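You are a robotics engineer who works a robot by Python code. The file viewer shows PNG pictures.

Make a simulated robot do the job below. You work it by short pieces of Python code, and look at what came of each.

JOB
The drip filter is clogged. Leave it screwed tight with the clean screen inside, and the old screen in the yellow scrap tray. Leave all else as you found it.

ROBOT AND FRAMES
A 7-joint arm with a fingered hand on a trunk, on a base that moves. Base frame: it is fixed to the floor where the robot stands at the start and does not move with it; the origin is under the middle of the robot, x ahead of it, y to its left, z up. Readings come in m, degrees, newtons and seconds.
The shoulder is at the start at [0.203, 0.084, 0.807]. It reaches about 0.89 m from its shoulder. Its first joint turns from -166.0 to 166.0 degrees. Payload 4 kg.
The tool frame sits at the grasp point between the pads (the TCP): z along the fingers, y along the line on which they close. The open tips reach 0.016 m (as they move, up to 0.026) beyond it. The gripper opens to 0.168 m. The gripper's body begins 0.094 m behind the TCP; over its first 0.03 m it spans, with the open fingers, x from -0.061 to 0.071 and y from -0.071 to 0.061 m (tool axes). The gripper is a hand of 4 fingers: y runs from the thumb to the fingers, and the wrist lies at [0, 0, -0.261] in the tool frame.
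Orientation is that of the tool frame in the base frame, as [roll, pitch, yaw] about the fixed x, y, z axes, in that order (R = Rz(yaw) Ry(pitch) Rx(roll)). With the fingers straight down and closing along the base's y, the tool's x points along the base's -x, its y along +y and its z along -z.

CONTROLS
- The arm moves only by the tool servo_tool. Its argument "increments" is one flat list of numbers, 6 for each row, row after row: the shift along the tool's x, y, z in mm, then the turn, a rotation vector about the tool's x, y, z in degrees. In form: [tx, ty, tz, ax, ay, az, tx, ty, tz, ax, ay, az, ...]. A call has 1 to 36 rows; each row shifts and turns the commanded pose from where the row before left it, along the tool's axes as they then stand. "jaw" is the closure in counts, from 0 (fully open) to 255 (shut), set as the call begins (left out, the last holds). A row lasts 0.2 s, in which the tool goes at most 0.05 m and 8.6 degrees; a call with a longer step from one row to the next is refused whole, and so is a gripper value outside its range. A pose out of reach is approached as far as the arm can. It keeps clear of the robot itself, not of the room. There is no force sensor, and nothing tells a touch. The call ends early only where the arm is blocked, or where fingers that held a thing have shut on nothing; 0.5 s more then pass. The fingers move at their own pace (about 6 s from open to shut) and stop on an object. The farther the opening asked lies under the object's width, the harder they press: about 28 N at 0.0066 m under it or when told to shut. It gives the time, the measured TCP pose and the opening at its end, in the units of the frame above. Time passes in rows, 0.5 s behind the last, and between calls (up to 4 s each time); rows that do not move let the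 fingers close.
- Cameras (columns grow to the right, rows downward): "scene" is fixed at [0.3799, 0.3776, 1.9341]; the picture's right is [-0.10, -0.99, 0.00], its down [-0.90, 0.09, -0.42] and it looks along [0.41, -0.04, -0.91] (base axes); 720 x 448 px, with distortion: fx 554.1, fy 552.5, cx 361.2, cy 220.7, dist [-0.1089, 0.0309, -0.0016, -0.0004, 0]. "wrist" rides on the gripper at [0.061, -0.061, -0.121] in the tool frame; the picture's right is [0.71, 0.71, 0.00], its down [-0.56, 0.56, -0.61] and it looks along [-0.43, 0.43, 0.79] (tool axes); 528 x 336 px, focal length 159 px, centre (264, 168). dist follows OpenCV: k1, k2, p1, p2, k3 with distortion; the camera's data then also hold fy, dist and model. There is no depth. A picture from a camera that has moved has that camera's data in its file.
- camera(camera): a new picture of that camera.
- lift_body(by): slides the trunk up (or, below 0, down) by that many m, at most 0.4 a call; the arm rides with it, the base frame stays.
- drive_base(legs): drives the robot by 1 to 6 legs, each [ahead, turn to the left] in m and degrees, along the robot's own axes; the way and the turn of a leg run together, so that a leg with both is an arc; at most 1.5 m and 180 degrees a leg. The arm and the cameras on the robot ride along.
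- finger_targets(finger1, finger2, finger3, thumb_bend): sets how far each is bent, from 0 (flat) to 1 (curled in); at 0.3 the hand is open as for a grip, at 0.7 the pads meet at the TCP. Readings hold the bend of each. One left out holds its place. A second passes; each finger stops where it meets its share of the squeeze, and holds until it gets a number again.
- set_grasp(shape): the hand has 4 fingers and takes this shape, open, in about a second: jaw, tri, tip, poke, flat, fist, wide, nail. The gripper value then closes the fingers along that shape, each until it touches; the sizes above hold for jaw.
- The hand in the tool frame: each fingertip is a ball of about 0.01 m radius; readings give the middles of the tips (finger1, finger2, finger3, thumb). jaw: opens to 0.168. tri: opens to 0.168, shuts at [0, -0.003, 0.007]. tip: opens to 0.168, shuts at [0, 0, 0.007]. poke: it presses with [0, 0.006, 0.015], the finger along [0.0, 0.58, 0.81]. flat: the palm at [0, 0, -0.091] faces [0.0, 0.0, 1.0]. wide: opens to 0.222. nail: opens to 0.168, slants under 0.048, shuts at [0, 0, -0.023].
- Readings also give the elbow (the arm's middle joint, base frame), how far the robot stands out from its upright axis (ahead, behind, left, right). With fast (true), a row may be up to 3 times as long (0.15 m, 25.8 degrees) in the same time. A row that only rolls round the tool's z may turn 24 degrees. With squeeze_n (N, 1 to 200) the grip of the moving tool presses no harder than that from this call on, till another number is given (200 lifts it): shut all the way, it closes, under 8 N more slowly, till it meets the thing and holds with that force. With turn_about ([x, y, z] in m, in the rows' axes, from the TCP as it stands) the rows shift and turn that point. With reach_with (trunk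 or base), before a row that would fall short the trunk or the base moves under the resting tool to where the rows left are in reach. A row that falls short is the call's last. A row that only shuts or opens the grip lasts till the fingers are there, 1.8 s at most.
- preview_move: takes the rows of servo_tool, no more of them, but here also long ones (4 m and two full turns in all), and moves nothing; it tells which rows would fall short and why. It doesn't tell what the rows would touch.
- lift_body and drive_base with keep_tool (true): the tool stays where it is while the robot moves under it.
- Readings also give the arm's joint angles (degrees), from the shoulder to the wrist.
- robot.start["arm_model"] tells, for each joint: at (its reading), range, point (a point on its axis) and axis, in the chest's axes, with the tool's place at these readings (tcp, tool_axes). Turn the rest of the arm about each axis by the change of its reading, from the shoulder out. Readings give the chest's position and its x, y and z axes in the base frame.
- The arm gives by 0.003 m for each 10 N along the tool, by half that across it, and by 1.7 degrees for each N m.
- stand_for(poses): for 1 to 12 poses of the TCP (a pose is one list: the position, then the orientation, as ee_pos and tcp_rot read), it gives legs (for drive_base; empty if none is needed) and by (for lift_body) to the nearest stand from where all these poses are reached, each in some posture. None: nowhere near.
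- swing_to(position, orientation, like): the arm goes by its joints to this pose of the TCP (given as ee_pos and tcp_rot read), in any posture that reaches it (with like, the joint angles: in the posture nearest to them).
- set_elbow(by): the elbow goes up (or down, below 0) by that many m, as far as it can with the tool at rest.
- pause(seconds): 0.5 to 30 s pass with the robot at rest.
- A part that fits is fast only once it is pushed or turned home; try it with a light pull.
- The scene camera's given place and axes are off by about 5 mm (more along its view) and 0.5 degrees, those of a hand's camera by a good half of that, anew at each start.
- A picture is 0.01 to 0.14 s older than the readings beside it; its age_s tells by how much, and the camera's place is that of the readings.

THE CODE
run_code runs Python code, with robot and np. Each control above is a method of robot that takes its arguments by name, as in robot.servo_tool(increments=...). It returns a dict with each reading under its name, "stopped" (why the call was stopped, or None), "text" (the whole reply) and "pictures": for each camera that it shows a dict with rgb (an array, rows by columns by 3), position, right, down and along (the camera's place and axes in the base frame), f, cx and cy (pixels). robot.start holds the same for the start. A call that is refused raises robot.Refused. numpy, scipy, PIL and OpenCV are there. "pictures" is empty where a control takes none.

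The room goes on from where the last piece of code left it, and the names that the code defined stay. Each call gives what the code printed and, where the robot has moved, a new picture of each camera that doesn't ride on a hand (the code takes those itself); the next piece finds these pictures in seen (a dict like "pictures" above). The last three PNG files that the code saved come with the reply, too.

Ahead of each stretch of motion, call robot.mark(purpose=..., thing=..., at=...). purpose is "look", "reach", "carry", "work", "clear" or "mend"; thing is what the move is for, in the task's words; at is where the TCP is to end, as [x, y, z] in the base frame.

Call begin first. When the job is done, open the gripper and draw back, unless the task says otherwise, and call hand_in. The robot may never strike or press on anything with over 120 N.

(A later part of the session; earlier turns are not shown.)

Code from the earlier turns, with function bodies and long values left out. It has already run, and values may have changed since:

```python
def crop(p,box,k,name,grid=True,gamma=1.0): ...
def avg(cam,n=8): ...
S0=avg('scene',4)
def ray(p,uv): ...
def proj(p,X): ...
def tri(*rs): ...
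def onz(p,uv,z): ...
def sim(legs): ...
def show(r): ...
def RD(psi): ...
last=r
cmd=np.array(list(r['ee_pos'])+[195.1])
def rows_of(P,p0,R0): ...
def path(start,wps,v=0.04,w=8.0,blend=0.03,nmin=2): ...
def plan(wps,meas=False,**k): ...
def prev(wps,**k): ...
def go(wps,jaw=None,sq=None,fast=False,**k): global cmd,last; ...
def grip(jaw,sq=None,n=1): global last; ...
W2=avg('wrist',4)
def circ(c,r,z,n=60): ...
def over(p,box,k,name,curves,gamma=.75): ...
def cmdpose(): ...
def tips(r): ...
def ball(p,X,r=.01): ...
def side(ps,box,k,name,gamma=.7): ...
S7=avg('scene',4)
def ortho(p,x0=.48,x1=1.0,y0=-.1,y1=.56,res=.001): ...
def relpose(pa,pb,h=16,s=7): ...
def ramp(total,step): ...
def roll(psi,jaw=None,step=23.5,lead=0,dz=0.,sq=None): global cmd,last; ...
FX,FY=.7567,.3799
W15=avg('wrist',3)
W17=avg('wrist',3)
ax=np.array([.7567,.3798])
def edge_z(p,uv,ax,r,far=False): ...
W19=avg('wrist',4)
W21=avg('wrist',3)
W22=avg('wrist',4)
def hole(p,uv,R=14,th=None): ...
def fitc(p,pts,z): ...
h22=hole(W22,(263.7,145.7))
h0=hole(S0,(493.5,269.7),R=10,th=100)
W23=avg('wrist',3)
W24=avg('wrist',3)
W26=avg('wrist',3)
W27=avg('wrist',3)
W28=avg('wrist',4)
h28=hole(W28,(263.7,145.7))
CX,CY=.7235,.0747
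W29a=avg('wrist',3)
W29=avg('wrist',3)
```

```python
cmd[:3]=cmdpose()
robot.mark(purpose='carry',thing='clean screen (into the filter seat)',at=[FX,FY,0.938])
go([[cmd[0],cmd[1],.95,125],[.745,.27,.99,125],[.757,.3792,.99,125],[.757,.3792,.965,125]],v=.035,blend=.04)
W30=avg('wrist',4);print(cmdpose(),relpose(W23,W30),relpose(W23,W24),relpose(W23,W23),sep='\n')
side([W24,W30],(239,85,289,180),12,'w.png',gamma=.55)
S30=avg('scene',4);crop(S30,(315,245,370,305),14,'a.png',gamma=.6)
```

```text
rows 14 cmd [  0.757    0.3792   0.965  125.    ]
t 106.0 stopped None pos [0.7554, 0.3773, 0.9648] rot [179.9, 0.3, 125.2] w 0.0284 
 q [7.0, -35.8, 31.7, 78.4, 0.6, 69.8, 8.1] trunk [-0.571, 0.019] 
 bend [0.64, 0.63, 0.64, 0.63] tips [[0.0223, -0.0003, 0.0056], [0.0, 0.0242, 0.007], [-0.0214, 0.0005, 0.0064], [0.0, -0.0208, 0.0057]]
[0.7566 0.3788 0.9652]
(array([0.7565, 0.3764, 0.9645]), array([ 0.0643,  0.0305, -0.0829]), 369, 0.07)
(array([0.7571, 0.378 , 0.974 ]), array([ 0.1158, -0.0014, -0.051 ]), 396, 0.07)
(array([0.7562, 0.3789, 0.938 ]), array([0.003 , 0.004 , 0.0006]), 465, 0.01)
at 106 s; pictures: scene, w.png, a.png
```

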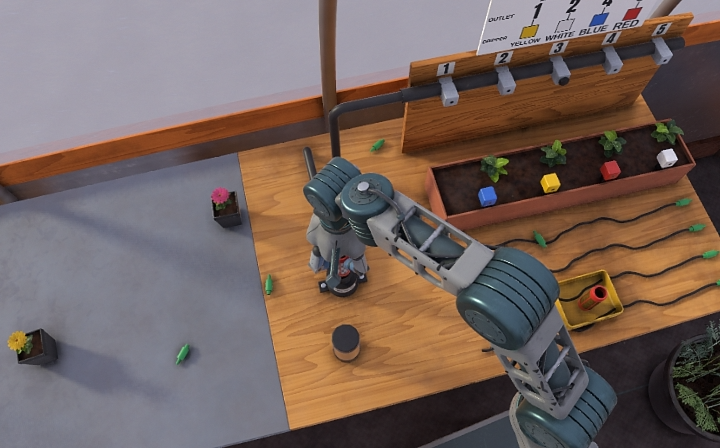

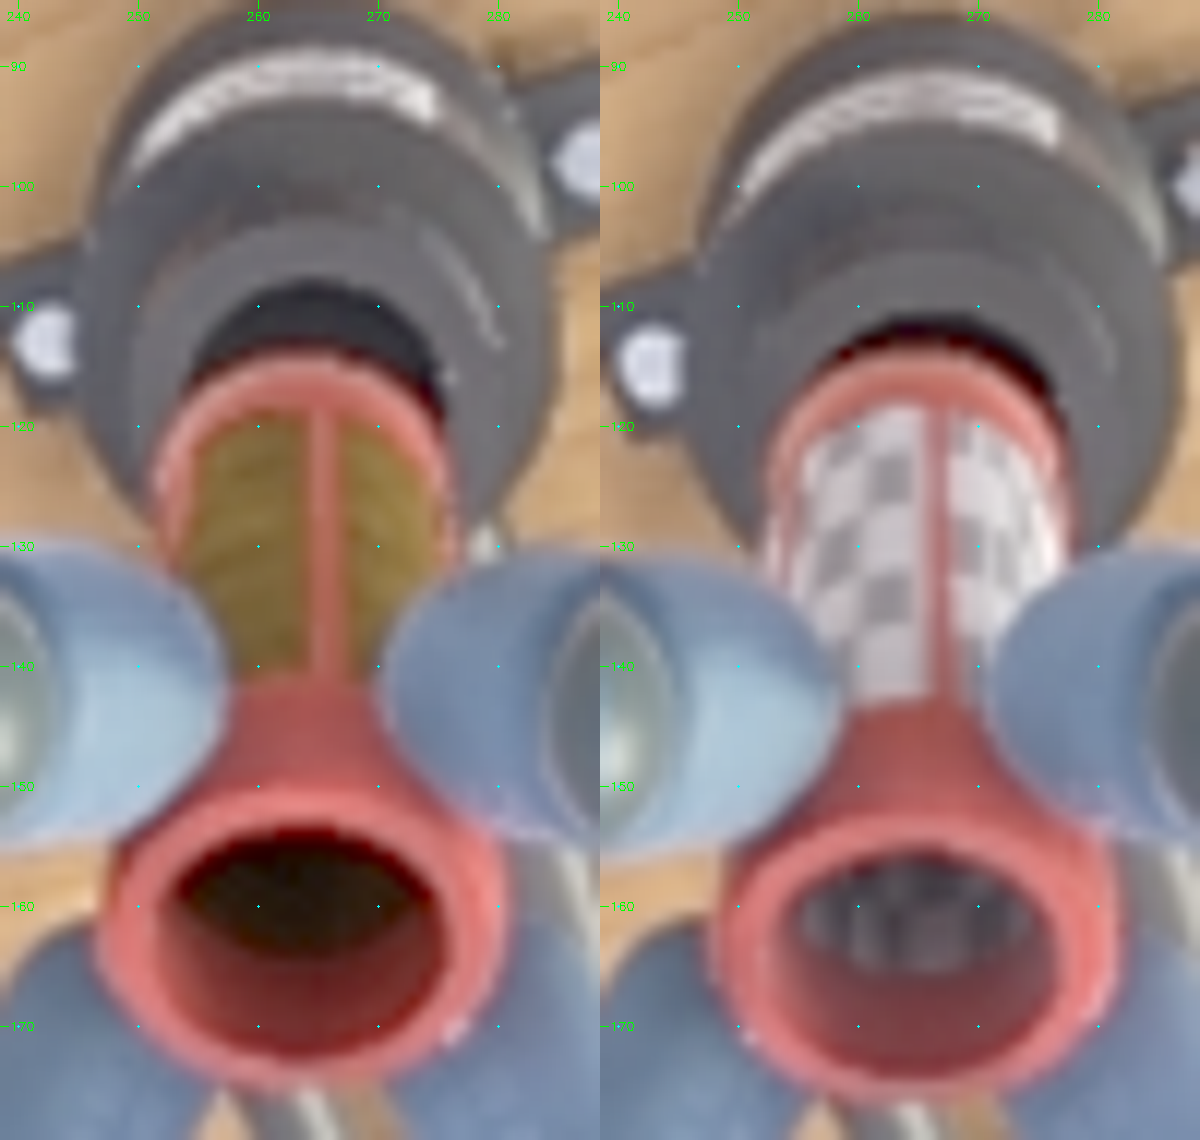

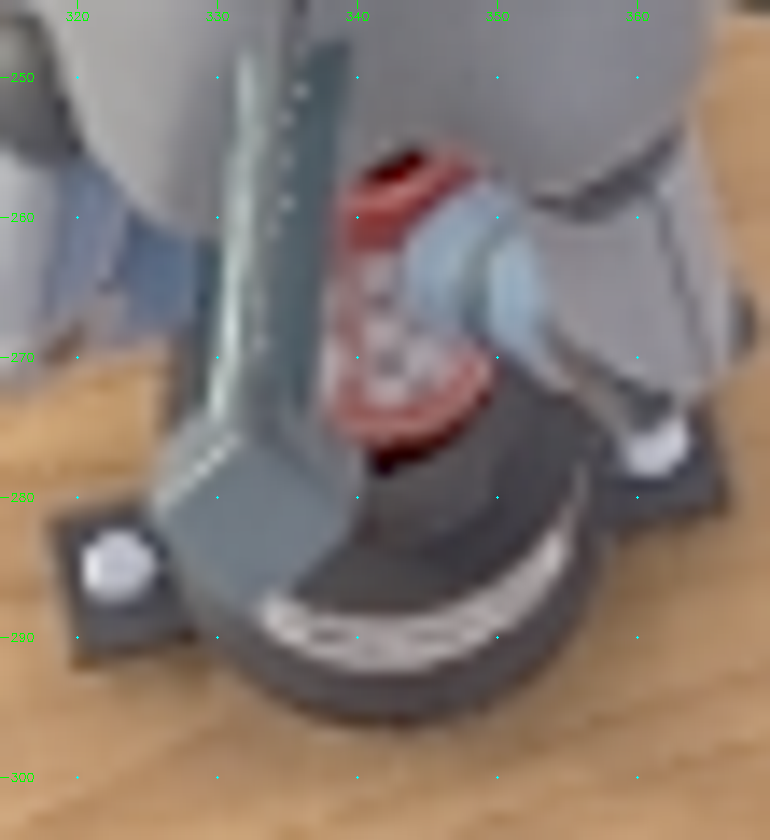

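```python
cmd[:3]=cmdpose()
go([[.7566,.3798,.9545,125]],v=.005)
W31=avg('wrist',4);print(cmdpose(),relpose(W23,W31),sep='\n')
side([W23,W31],(239,85,289,180),12,'w.png',gamma=.55)
```

```text
rows 5 cmd [  0.7566   0.3798   0.9545 125.    ]
t 107.4 stopped None pos [0.7569, 0.3803, 0.9532] rot [179.9, 0.3, 125.3] w 0.029 
 q [7.0, -35.8, 32.7, 79.0, 0.5, 68.1, 8.2] trunk [-0.571, 0.019] 
 bend [0.64, 0.64, 0.64, 0.63] tips [[0.0223, -0.0003, 0.0056], [0.0, 0.0242, 0.007], [-0.0214, 0.0005, 0.0064], [0.0007, -0.022, 0.0054]]
[0.7567 0.3798 0.9551]
(array([0.7568, 0.3785, 0.9536]), array([ 0.1111, -0.0122, -0.1328]), 381, 0.07)
at 107 s; pictures: scene, w.png
```

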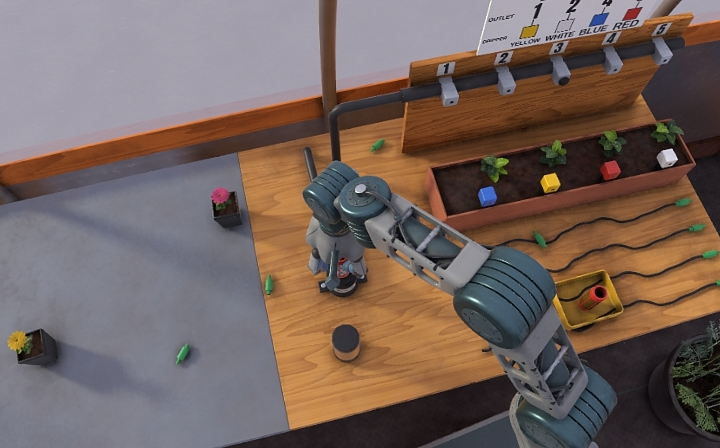

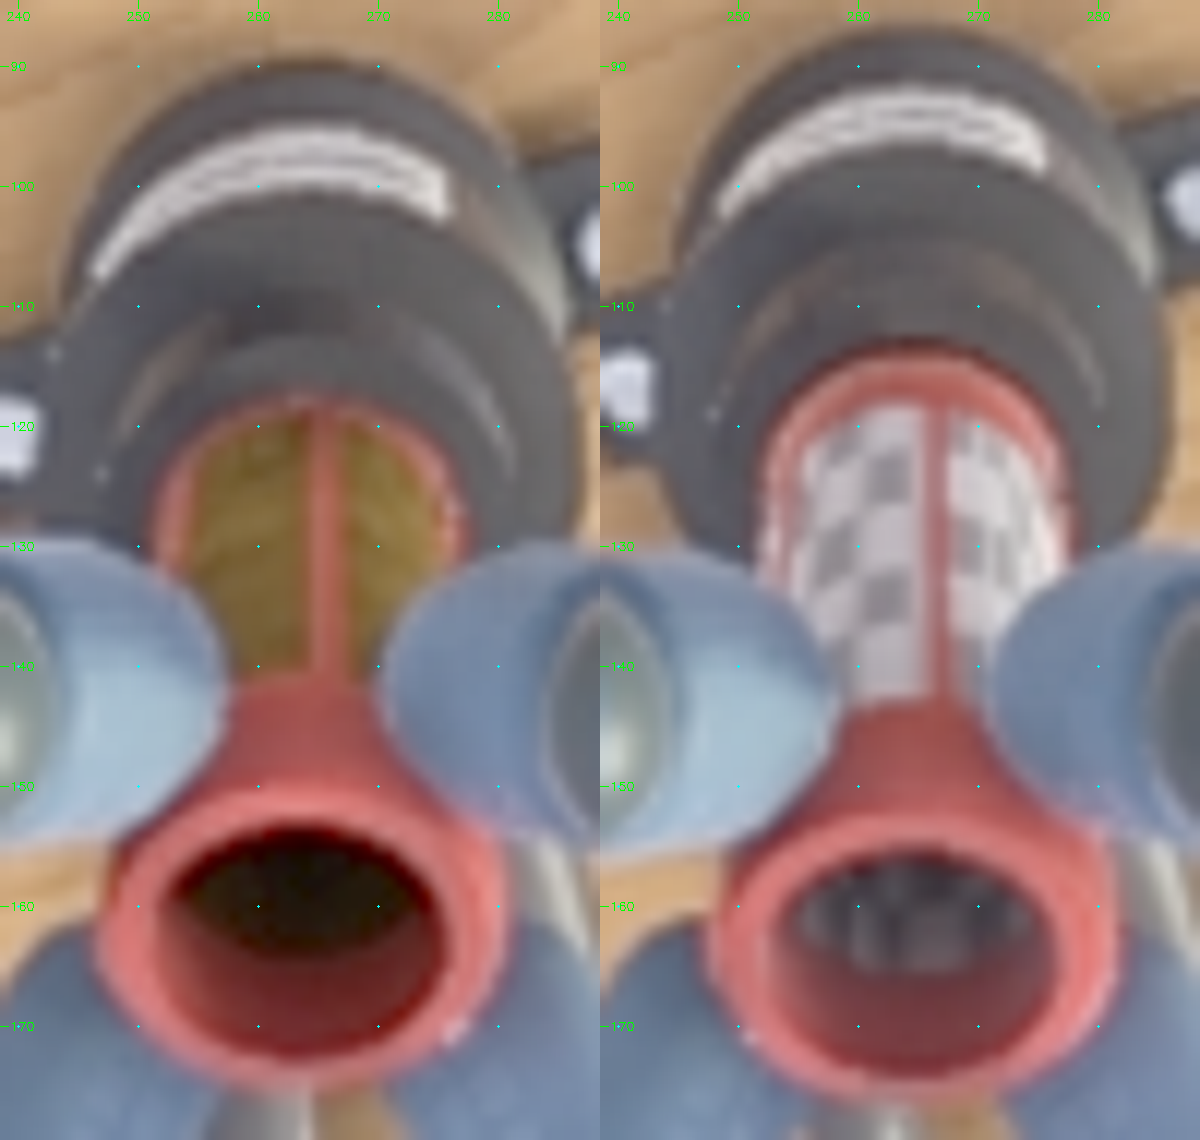

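```python
cmd[:3]=cmdpose()
robot.mark(purpose='work',thing='clean screen (press home)',at=[FX,FY,0.937])
go([[.7564,.3793,.9345,125]],v=.004)
W32=avg('wrist',4);print(cmdpose(),relpose(W23,W32),sep='\n')
side([W23,W32],(239,85,289,180),12,'w.png',gamma=.55)
```

```text
rows 8 cmd [  0.7564   0.3793   0.9345 125.    ]
t 109.5 stopped None pos [0.7568, 0.3797, 0.9376] rot [179.8, 0.3, 125.3] w 0.0292 
 q [7.2, -36.1, 34.2, 80.4, 0.5, 65.3, 8.3] trunk [-0.571, 0.019] 
 bend [0.64, 0.64, 0.64, 0.63] tips [[0.0223, -0.0003, 0.0056], [-0.0001, 0.0232, 0.0064], [-0.0214, 0.0005, 0.0064], [0.0002, -0.0206, 0.0063]]
[0.7563 0.3796 0.9342]
(array([0.7575, 0.3788, 0.9362]), array([ 0.2065,  0.1188, -0.0332]), 408, 0.06)
at 110 s; pictures: scene, w.png
```

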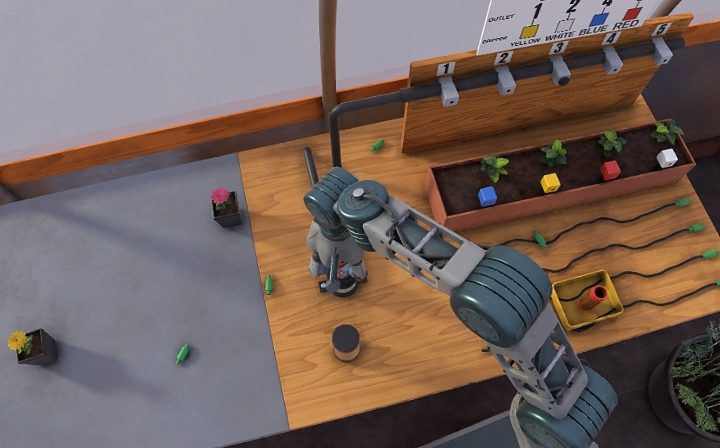

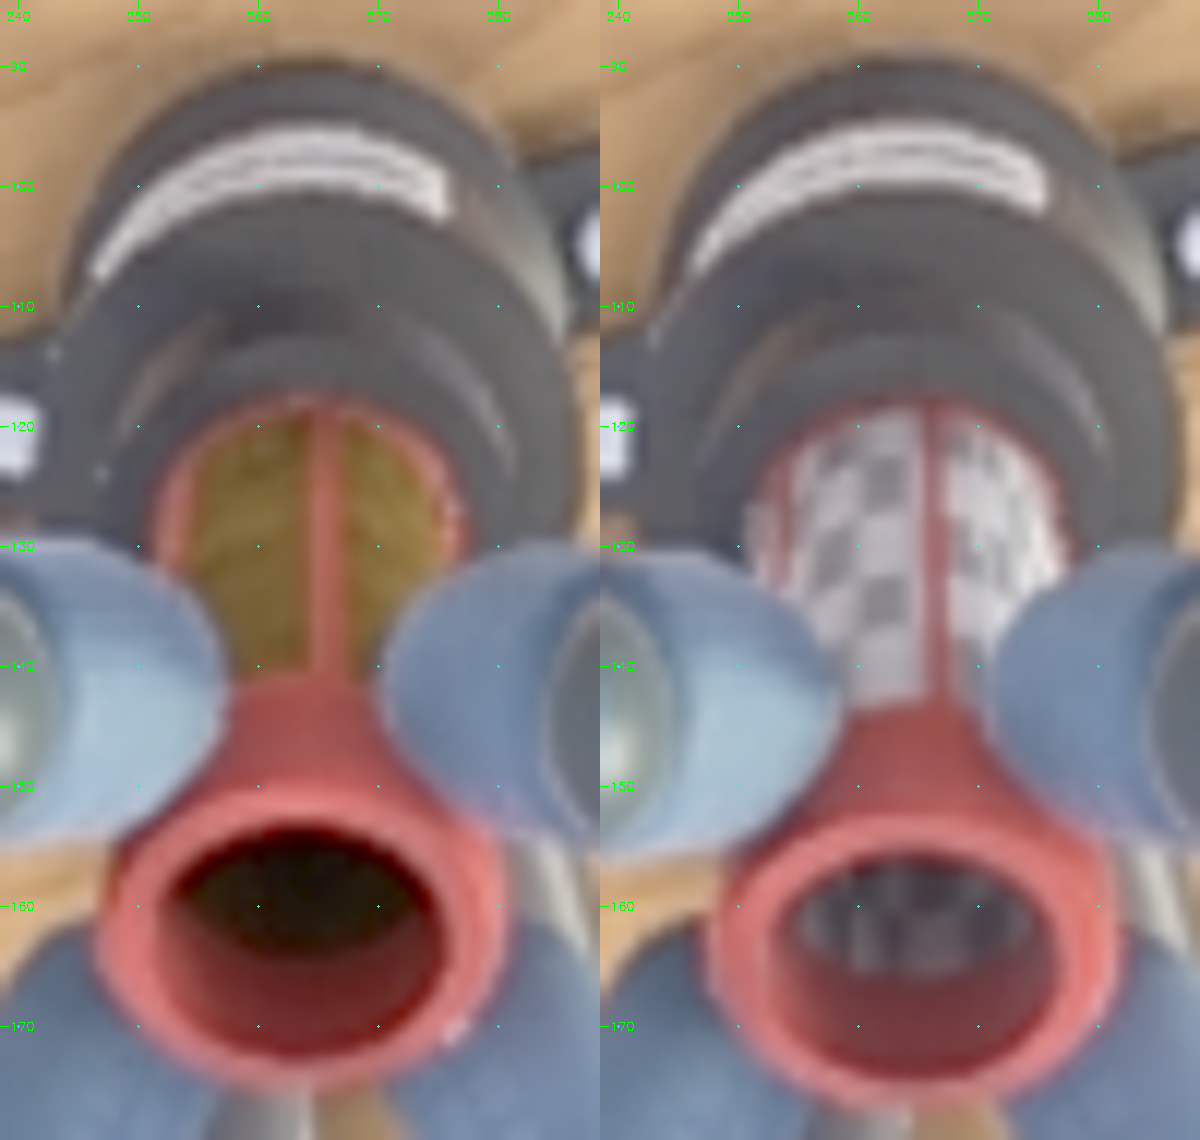

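```python
cmd[:3]=cmdpose()
robot.mark(purpose='clear',thing='clean screen',at=[FX,FY,0.975])
grip(175)
W33=avg('wrist',4)
go([[FX,FY,.975,125]],jaw=135,v=.015)
W34=avg('wrist',4);print(cmdpose(),relpose(W22,W34),relpose(W22,W22),sep='\n')
h34=hole(W34,(263.7,144))
for z in(.939,.941,.943): print(z,fitc(W34,h34,z),fitc(W22,h22,z),fitc(W33,hole(W33,(264,165),R=16),z))
side([W22,W34],(239,85,289,180),12,'w.png',gamma=.55)
```

```text
t 110.7 stopped None pos [0.758, 0.3791, 0.9328] rot [179.9, 0.3, 125.3] w 0.0537 
 q [7.2, -36.1, 34.4, 80.5, 0.5, 65.0, 8.3] trunk [-0.571, 0.019] 
 bend [0.58, 0.58, 0.58, 0.57] tips [[0.0354, 0.0, 0.0054], [0.0002, 0.0355, 0.0053], [-0.0347, -0.0002, 0.0067], [-0.0003, -0.0359, 0.0061]]
rows 5 cmd [  0.7567   0.3799   0.975  125.    ]
t 112.1 stopped None pos [0.7577, 0.3793, 0.9758] rot [179.8, 0.3, 125.2] w 0.0792 
 q [6.0, -34.4, 31.4, 76.9, 0.6, 71.5, 7.8] trunk [-0.571, 0.019] 
 bend [0.51, 0.51, 0.51, 0.51] tips [[0.0493, 0.0, 0.0068], [0.0, 0.0491, 0.0058], [-0.0496, 0.0002, 0.006], [0.0004, -0.0491, 0.0064]]
[0.757  0.3802 0.975 ]
(array([0.7582, 0.3799, 0.9753]), array([-0.0251,  0.0597,  0.029 ]), 391, 0.09)
(array([0.7563, 0.3809, 0.9706]), array([-0.0001,  0.0014,  0.    ]), 486, 0.01)
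0.939 [0.7585 0.3797 0.011 ] [0.7581 0.3803 0.0112] [0.7583 0.3803 0.0112]
0.941 [0.7574 0.3799 0.0109] [0.757  0.3805 0.011 ] [0.7568 0.3805 0.011 ]
0.943 [0.7563 0.3801 0.0108] [0.7558 0.3807 0.0109] [0.7553 0.3808 0.0108]
at 112 s; pictures: scene, w.png
```

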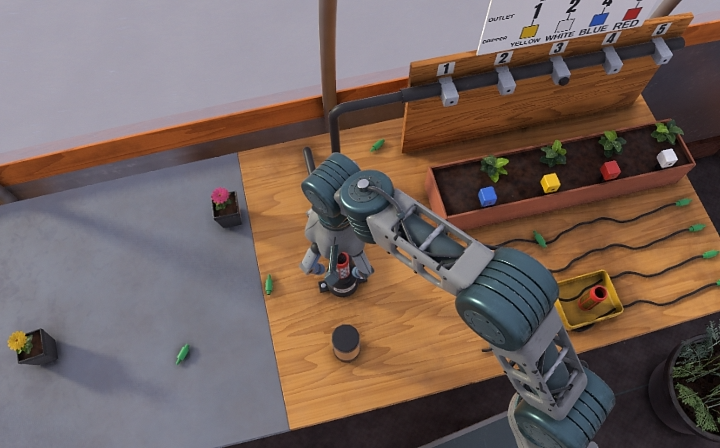

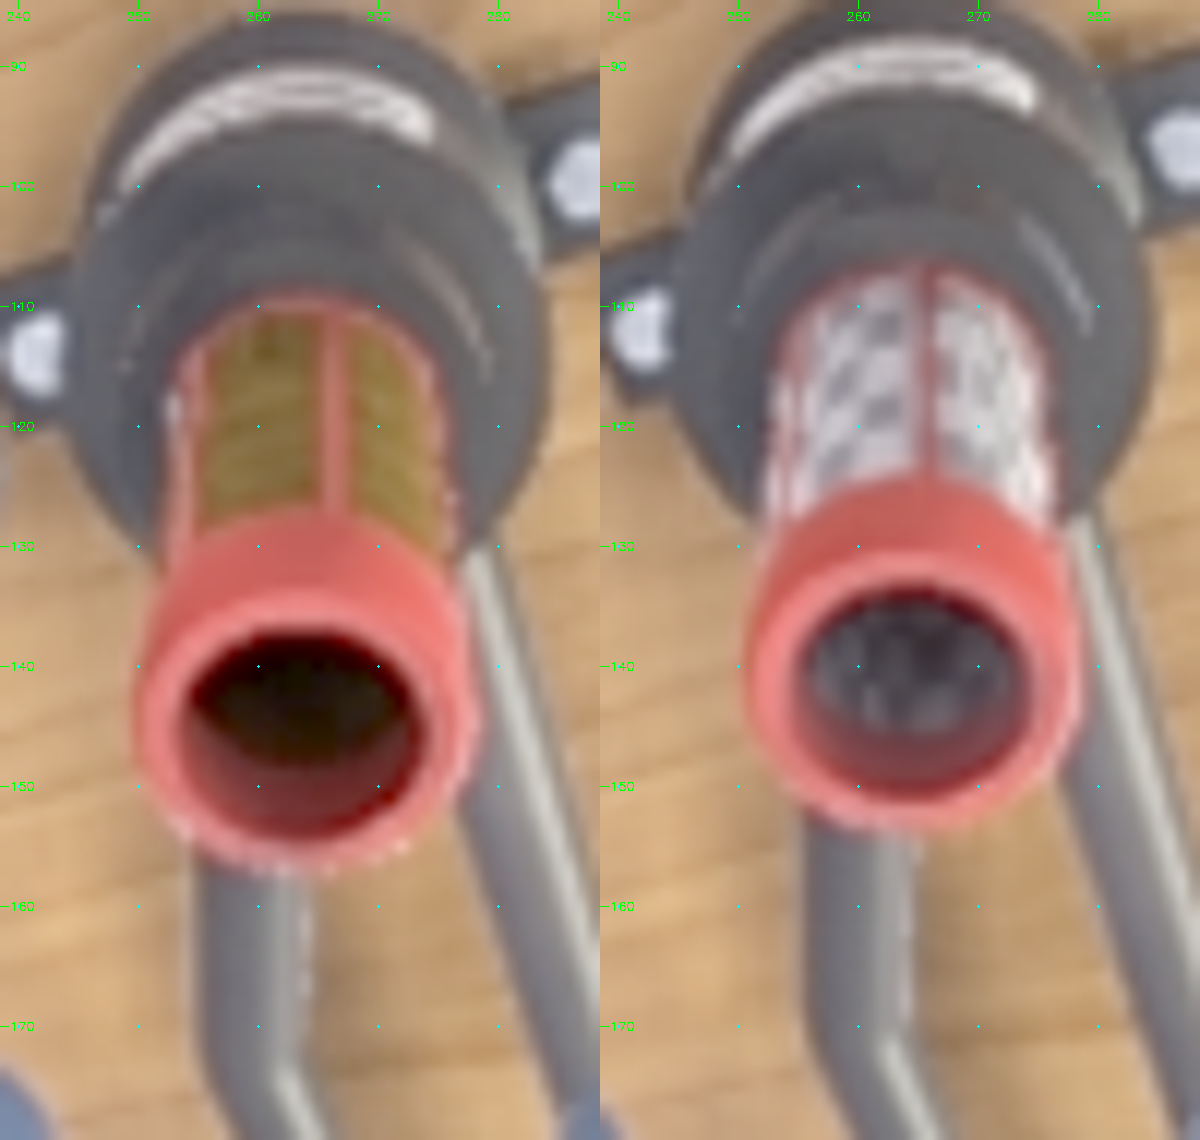

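```python
cmd[:3]=cmdpose()
BX,BY=.6104,.385
robot.mark(purpose='reach',thing='drip filter bowl',at=[BX,BY,0.88])
go([[.70,.382,.985,160],[BX,BY,.975,205],[BX,BY,.8805,225]],v=.025,w=8.4,blend=.03)
W35=avg('wrist',3);print(cmdpose())
side([W21,W35],(218,85,308,210),8,'w.png')
```

```text
rows 15 cmd [  0.6104   0.385    0.8805 225.    ]
t 115.4 stopped None pos [0.6108, 0.3839, 0.8808] rot [-179.9, -0.1, -134.8] w 0.0792 
 q [16.7, -64.4, 27.1, 104.3, 0.3, 48.8, -72.5] trunk [-0.571, 0.019] 
 bend [0.51, 0.51, 0.51, 0.51] tips [[0.0493, 0.0, 0.0068], [0.0, 0.0491, 0.0058], [-0.0496, 0.0002, 0.006], [0.0004, -0.0491, 0.0064]]
[0.6106 0.3845 0.88  ]
at 115 s; pictures: scene, w.png
```

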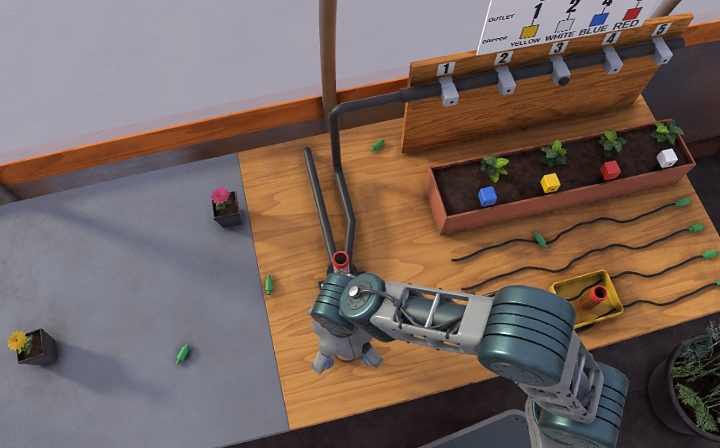

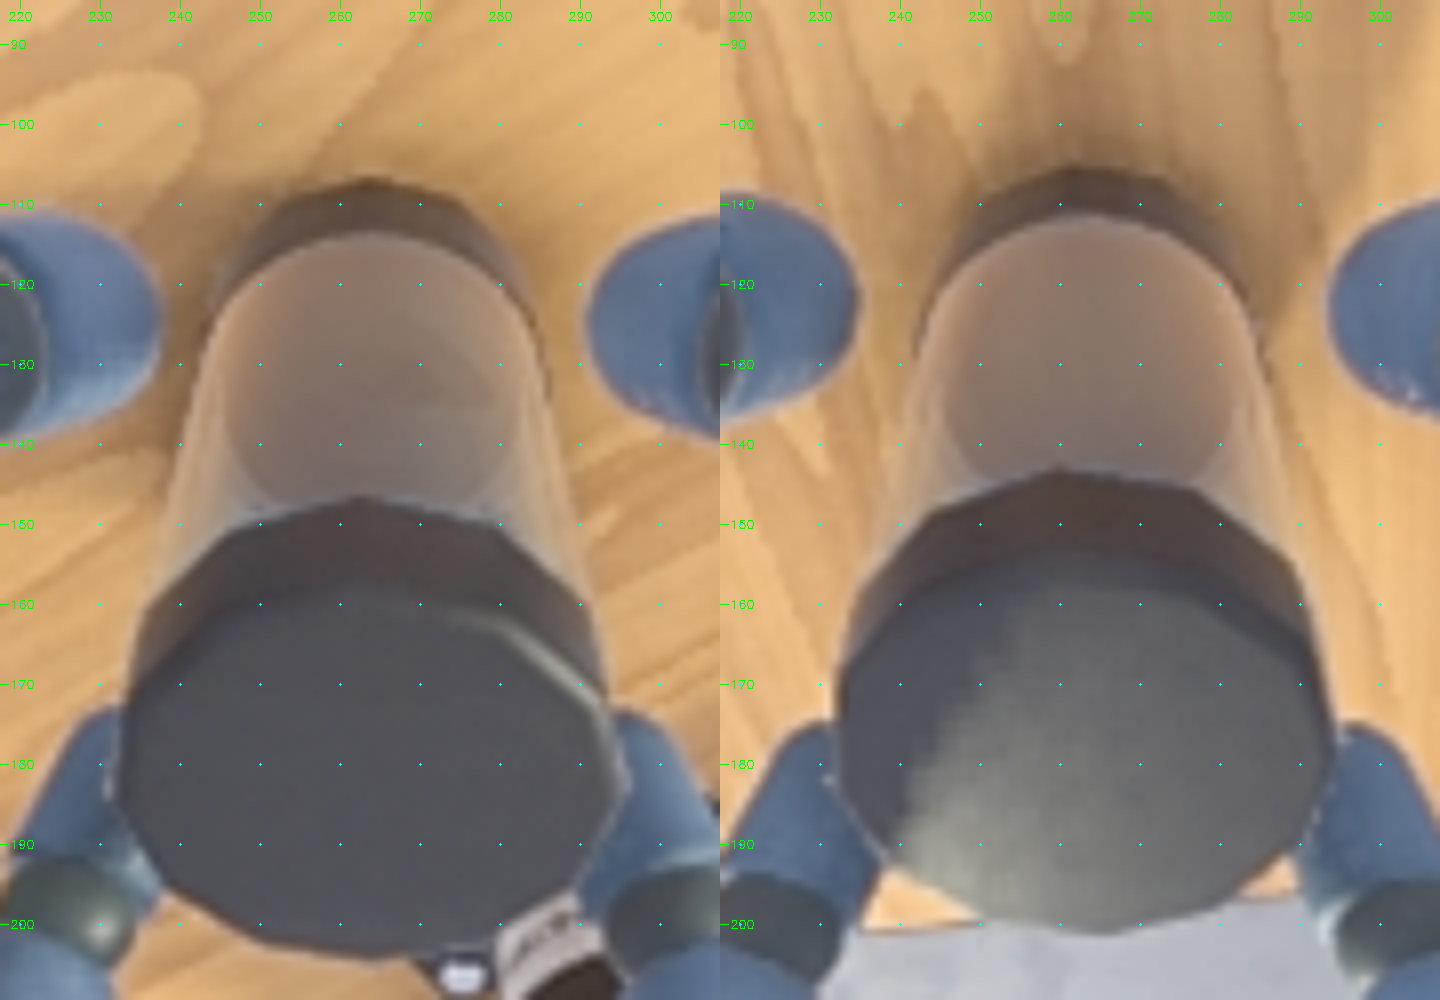

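```python
cmd[:3]=cmdpose()
grip(255,sq=200)
W36=avg('wrist',3)
robot.mark(purpose='carry',thing='drip filter bowl (back over the clean screen)',at=[FX,FY,0.947])
go([[cmd[0],cmd[1],.90,225],[cmd[0]+.01,cmd[1],1.01,255],[.68,.382,1.06,275],[FX,FY,1.055,298]],v=.03,w=8.4,blend=.04)
W37=avg('wrist',4);print(cmdpose())
over(W37,(224,70,304,210),7,'w.png',[circ(ax,.0152,.941),circ(ax,.0325,.795),circ(ax,.0255,last['ee_pos'][2]-.086)],gamma=.6)
side([W19,W36,W37],(228,95,300,210),6,'a.png')
```

```text
t 117.5 stopped None pos [0.6108, 0.3839, 0.8805] rot [-179.8, -0.1, -134.9] w 0.0486 
 q [16.7, -64.4, 27.1, 104.4, 0.3, 48.7, -72.4] trunk [-0.571, 0.019] 
 bend [0.6, 0.59, 0.59, 0.59] tips [[0.0314, -0.0001, 0.0056], [-0.0006, 0.0328, 0.0066], [-0.0323, -0.0003, 0.0061], [0.0003, -0.0296, 0.0053]]
rows 12 cmd [  0.7567   0.3799   1.055  298.    ]
t 120.4 stopped None pos [0.7553, 0.3822, 1.0569] rot [-180.0, -0.1, -61.8] w 0.0485 
 q [18.5, -49.7, 38.4, 49.4, -4.9, 92.1, -156.9] trunk [-0.571, 0.019] 
 bend [0.6, 0.59, 0.59, 0.59] tips [[0.0314, -0.0001, 0.0056], [-0.0006, 0.0328, 0.0066], [-0.0323, -0.0003, 0.0061], [0.0003, -0.0296, 0.0053]]
[0.756  0.3806 1.0552]
at 120 s; pictures: scene, w.png, a.png
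```

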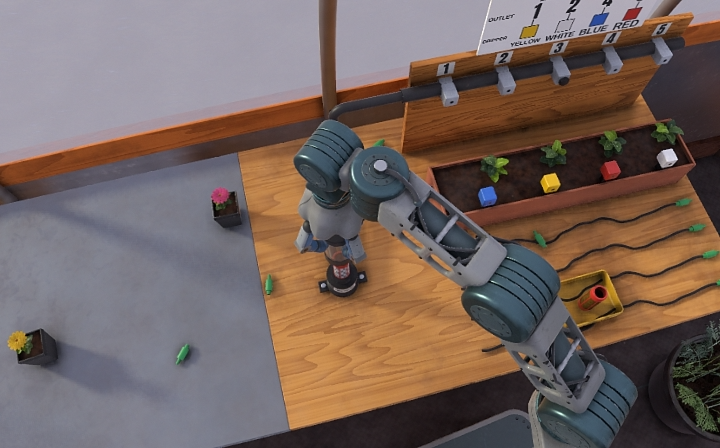

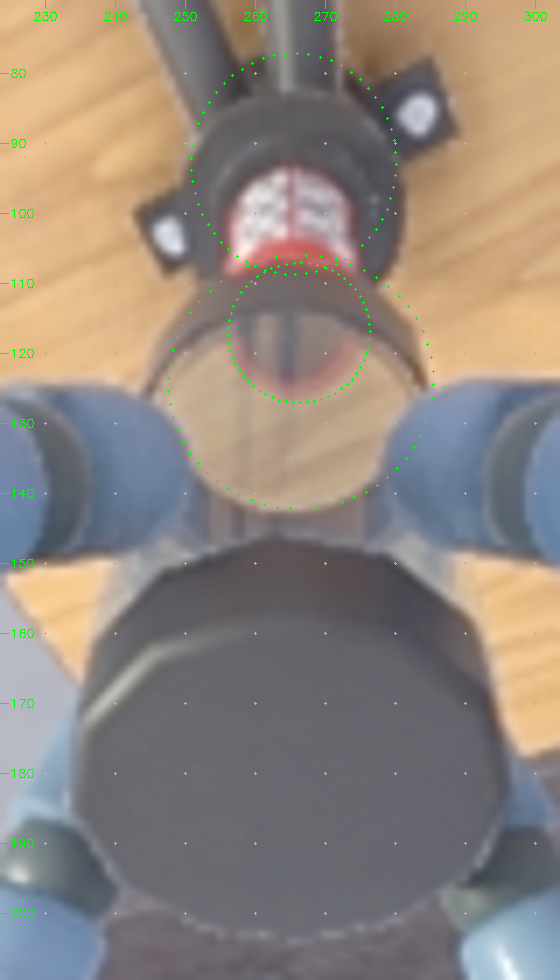

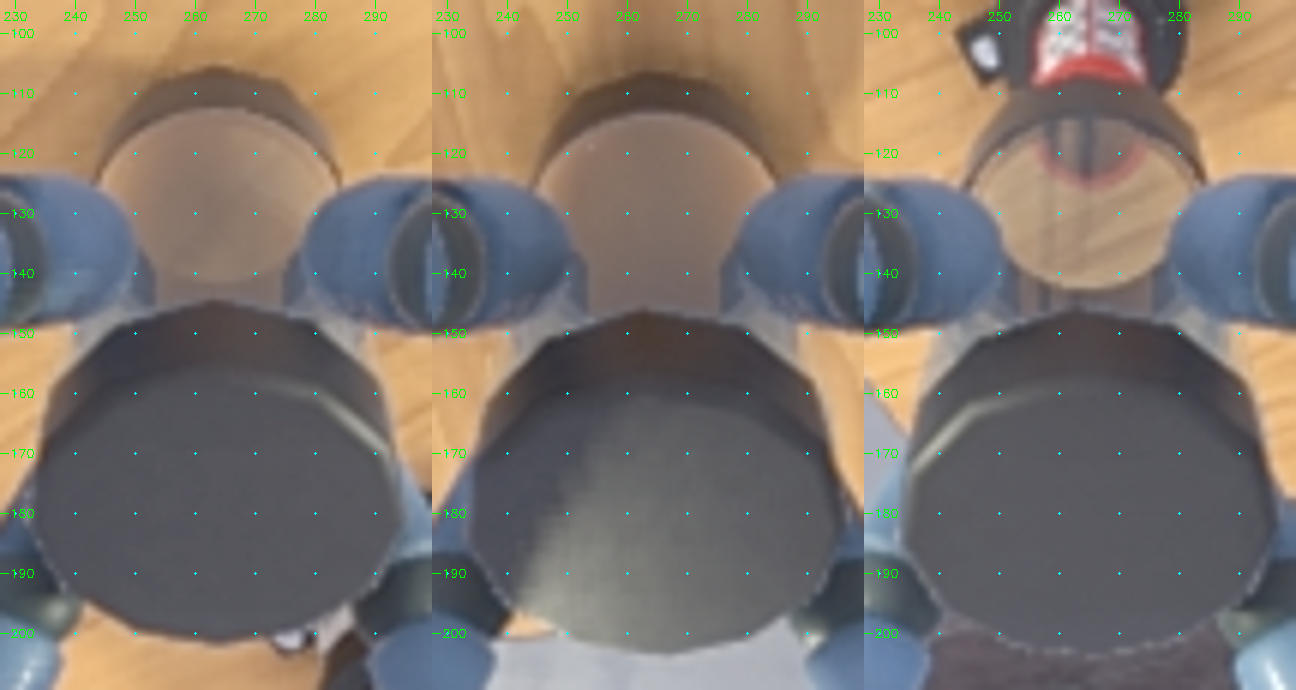

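```python
print(relpose(W15,W37),relpose(W15,W15),sep='\n')
cmd[:3]=cmdpose()
go([[.758,.3802,1.03,298],[.758,.3802,.959,298]],v=.016,blend=.01)
W38=avg('wrist',4);print(cmdpose(),relpose(W15,W38),sep='\n')
side([W15,W38],(228,85,300,210),8,'w.png',gamma=.55)
S38=avg('scene',4);side([S7,S38],(315,245,370,305),12,'a.png',gamma=.55)
```

```text
(array([0.7572, 0.3826, 1.0571]), array([-0.2297, -0.0105,  0.033 ]), 224, 0.08)
(array([0.7569, 0.3788, 0.949 ]), array([ 0.0018,  0.0008, -0.0016]), 430, 0.01)
rows 9 cmd [  0.758    0.3802   0.959  298.    ]
t 122.8 stopped None pos [0.7578, 0.3798, 0.9594] rot [-179.8, 0.0, -61.8] w 0.0487 
 q [38.6, -69.9, 60.8, 28.8, -25.2, 90.4, -136.4] trunk [-0.571, 0.019] 
 bend [0.6, 0.59, 0.59, 0.59] tips [[0.0314, -0.0001, 0.0056], [-0.0006, 0.0328, 0.0066], [-0.0323, -0.0003, 0.0061], [0.0003, -0.0296, 0.0053]]
[0.7583 0.3801 0.9591]
(array([0.7589, 0.3793, 0.959 ]), array([-0.0973,  0.0224, -0.0922]), 267, 0.06)
at 123 s; pictures: scene, w.png, a.png
```

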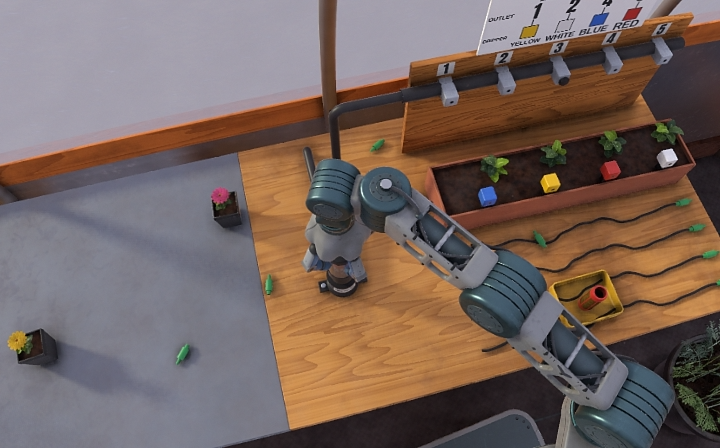

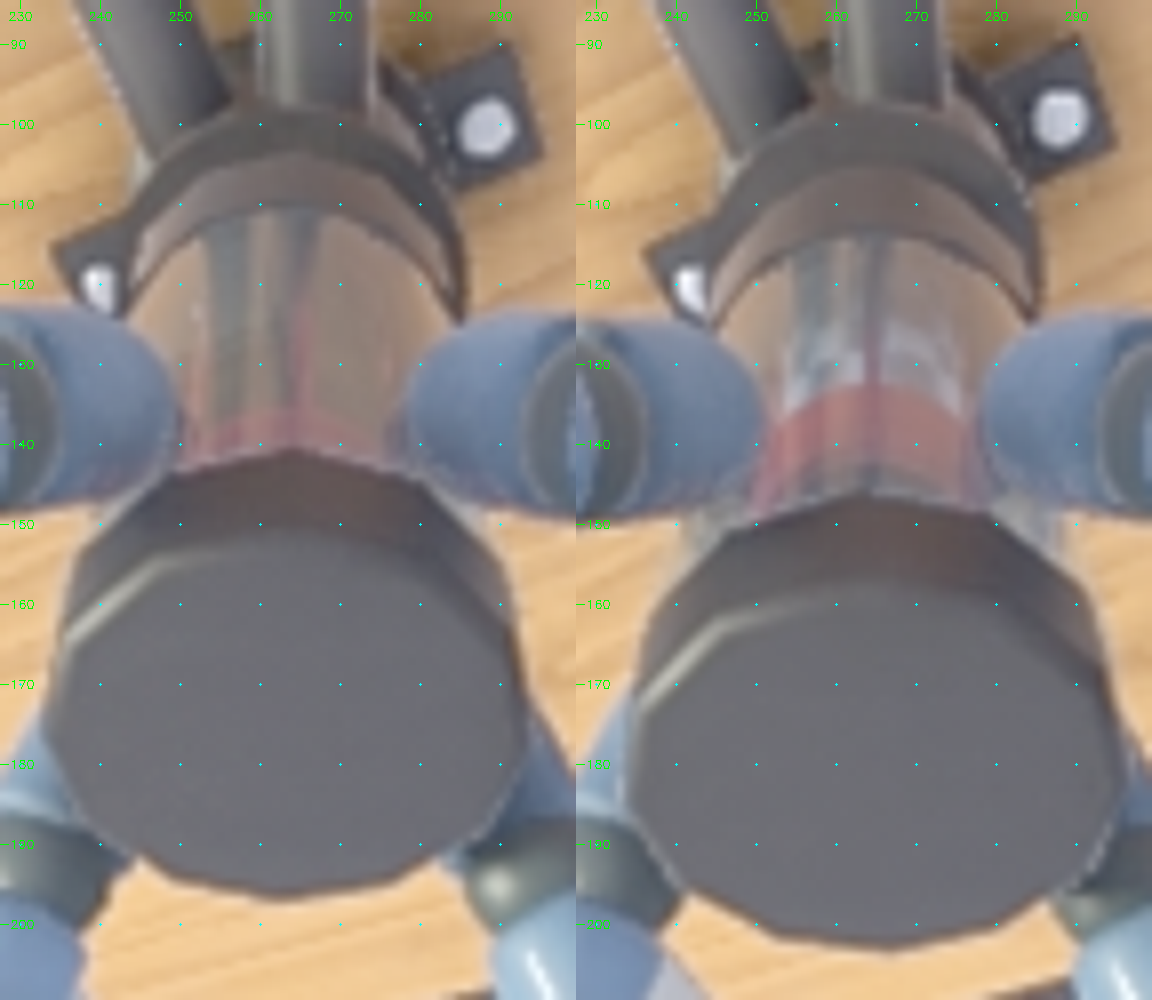

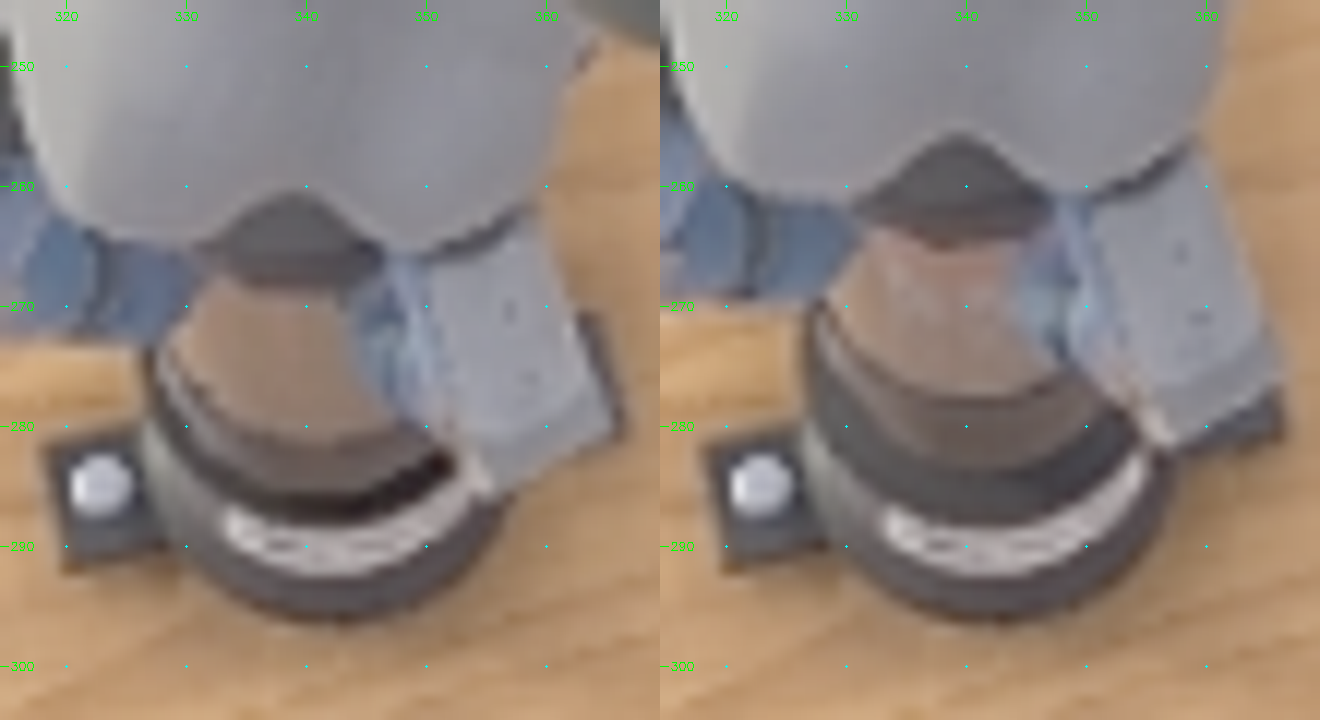

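```python
cmd[:3]=cmdpose()
go([[.758,.3801,.9435,298]],v=.004)
W39=avg('wrist',4);print(cmdpose(),relpose(W15,W39),sep='\n')
side([W38,W39],(228,85,300,210),8,'w.png',gamma=.55)
```

```text
rows 6 cmd [  0.758    0.3801   0.9435 298.    ]
t 124.5 stopped None pos [0.7565, 0.3807, 0.9451] rot [-179.9, -0.2, -61.9] w 0.049 
 q [39.9, -71.3, 64.0, 25.9, -26.0, 90.2, -135.7] trunk [-0.571, 0.019] 
 bend [0.6, 0.59, 0.59, 0.59] tips [[0.0314, -0.0001, 0.0056], [-0.0006, 0.0328, 0.0066], [-0.0323, -0.0003, 0.0061], [0.0003, -0.0296, 0.0053]]
[0.7583 0.3801 0.9442]
(array([0.7588, 0.3791, 0.9434]), array([ 0.0271,  0.0436, -0.0512]), 271, 0.06)
at 125 s; pictures: scene, w.png
```

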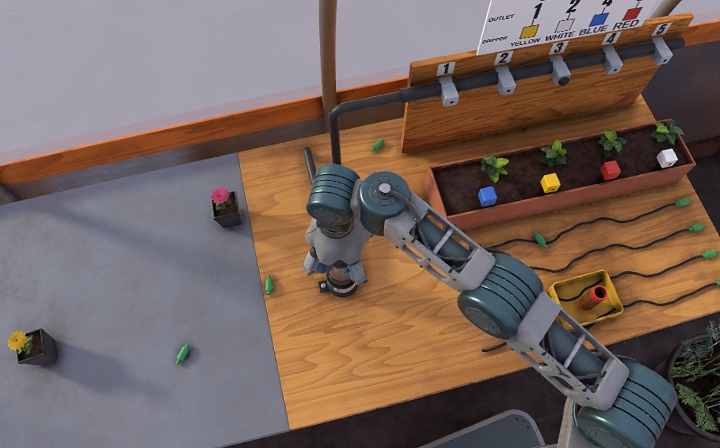

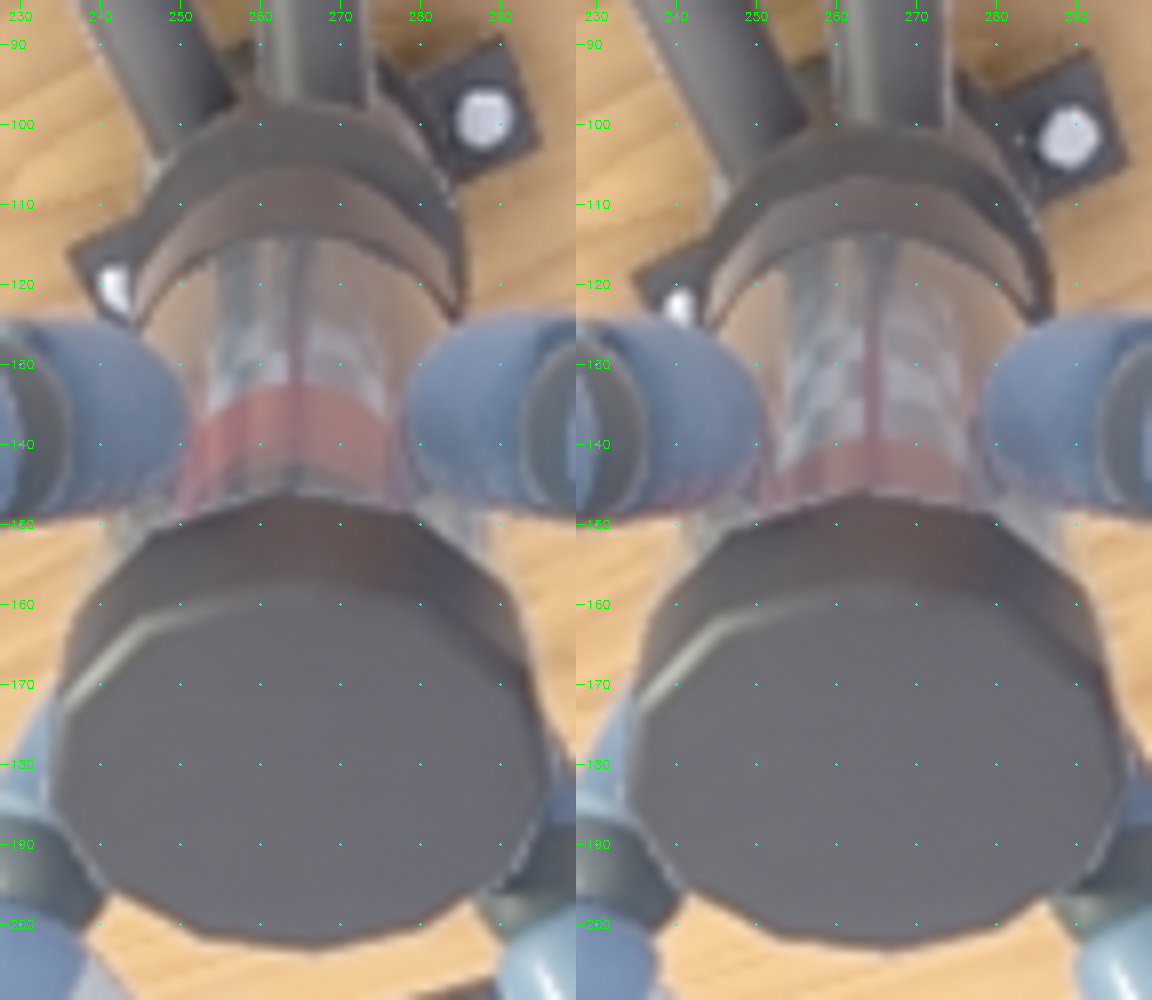

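```python
def screw(psi,z0,z1,off=(0,0),w=8.4,jaw=None):
    global cmd,last
    d=ramp(psi-cmd[3],w);a=cmd[3]+np.cumsum(d);f=(a-cmd[3])/(psi-cmd[3]);P=[]
    for i,(ai,fi) in enumerate(zip(a,f)):
        o=RD(ai).apply([off[0],off[1],0]);t=np.array([FX-o[0],FY-o[1],z0+(z1-z0)*fi]);b=min(1,(i+1)/3)
        P.append(np.r_[cmd[:3]*(1-b)+t*b,ai])
    P=np.array(P);R=rows_of(P,cmd[:3],RD(cmd[3]));assert len(R)<=36
    last=robot.servo_tool(increments=[round(float(x),4) for x in R.ravel()]);cmd=P[-1].copy()
    if last['stopped']:print(last['text'])
    print('rows',len(R),'cmd',cmd);show(last)
cmd[:3]=cmdpose()
robot.mark(purpose='work',thing='drip filter bowl (screw tight)',at=[FX,FY,0.941])
screw(110,.942,.9404,off=(-.0003,.0014))
W40=avg('wrist',3);print(cmdpose(),relpose(W2,W40),relpose(W17,W40),relpose(W17,W17),relpose(W2,W39),sep='\n')
side([W39,W40],(228,85,300,210),8,'w.png',gamma=.55)
```

```text
rows 25 cmd [  0.7553   0.3797   0.9404 110.    ]
t 130.1 stopped None pos [0.7551, 0.3793, 0.9423] rot [179.8, -0.2, 110.4] w 0.0487 
 q [36.4, -77.2, 65.4, 24.3, 48.0, 90.1, -12.4] trunk [-0.571, 0.019] 
 bend [0.6, 0.59, 0.59, 0.59] tips [[0.0314, -0.0001, 0.0056], [-0.0006, 0.0328, 0.0066], [-0.0323, -0.0003, 0.0061], [0.0002, -0.0308, 0.0052]]
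[0.755  0.3804 0.9391]
(array([0.7543, 0.3809, 0.9413]), array([ 0.0008, -0.1456, -0.0457]), 219, 0.13)
(array([0.7549, 0.3795, 0.9419]), array([ 0.0119, -0.0558, -0.007 ]), 384, 0.08)
(array([0.7567, 0.3801, 0.9515]), array([ 0.0004, -0.0007, -0.0001]), 499, 0.01)
(array([0.7628, 0.382 , 0.9425]), array([ 0.3448,  0.097 , -0.1811]), 143, 0.17)
at 130 s; pictures: scene, w.png
```

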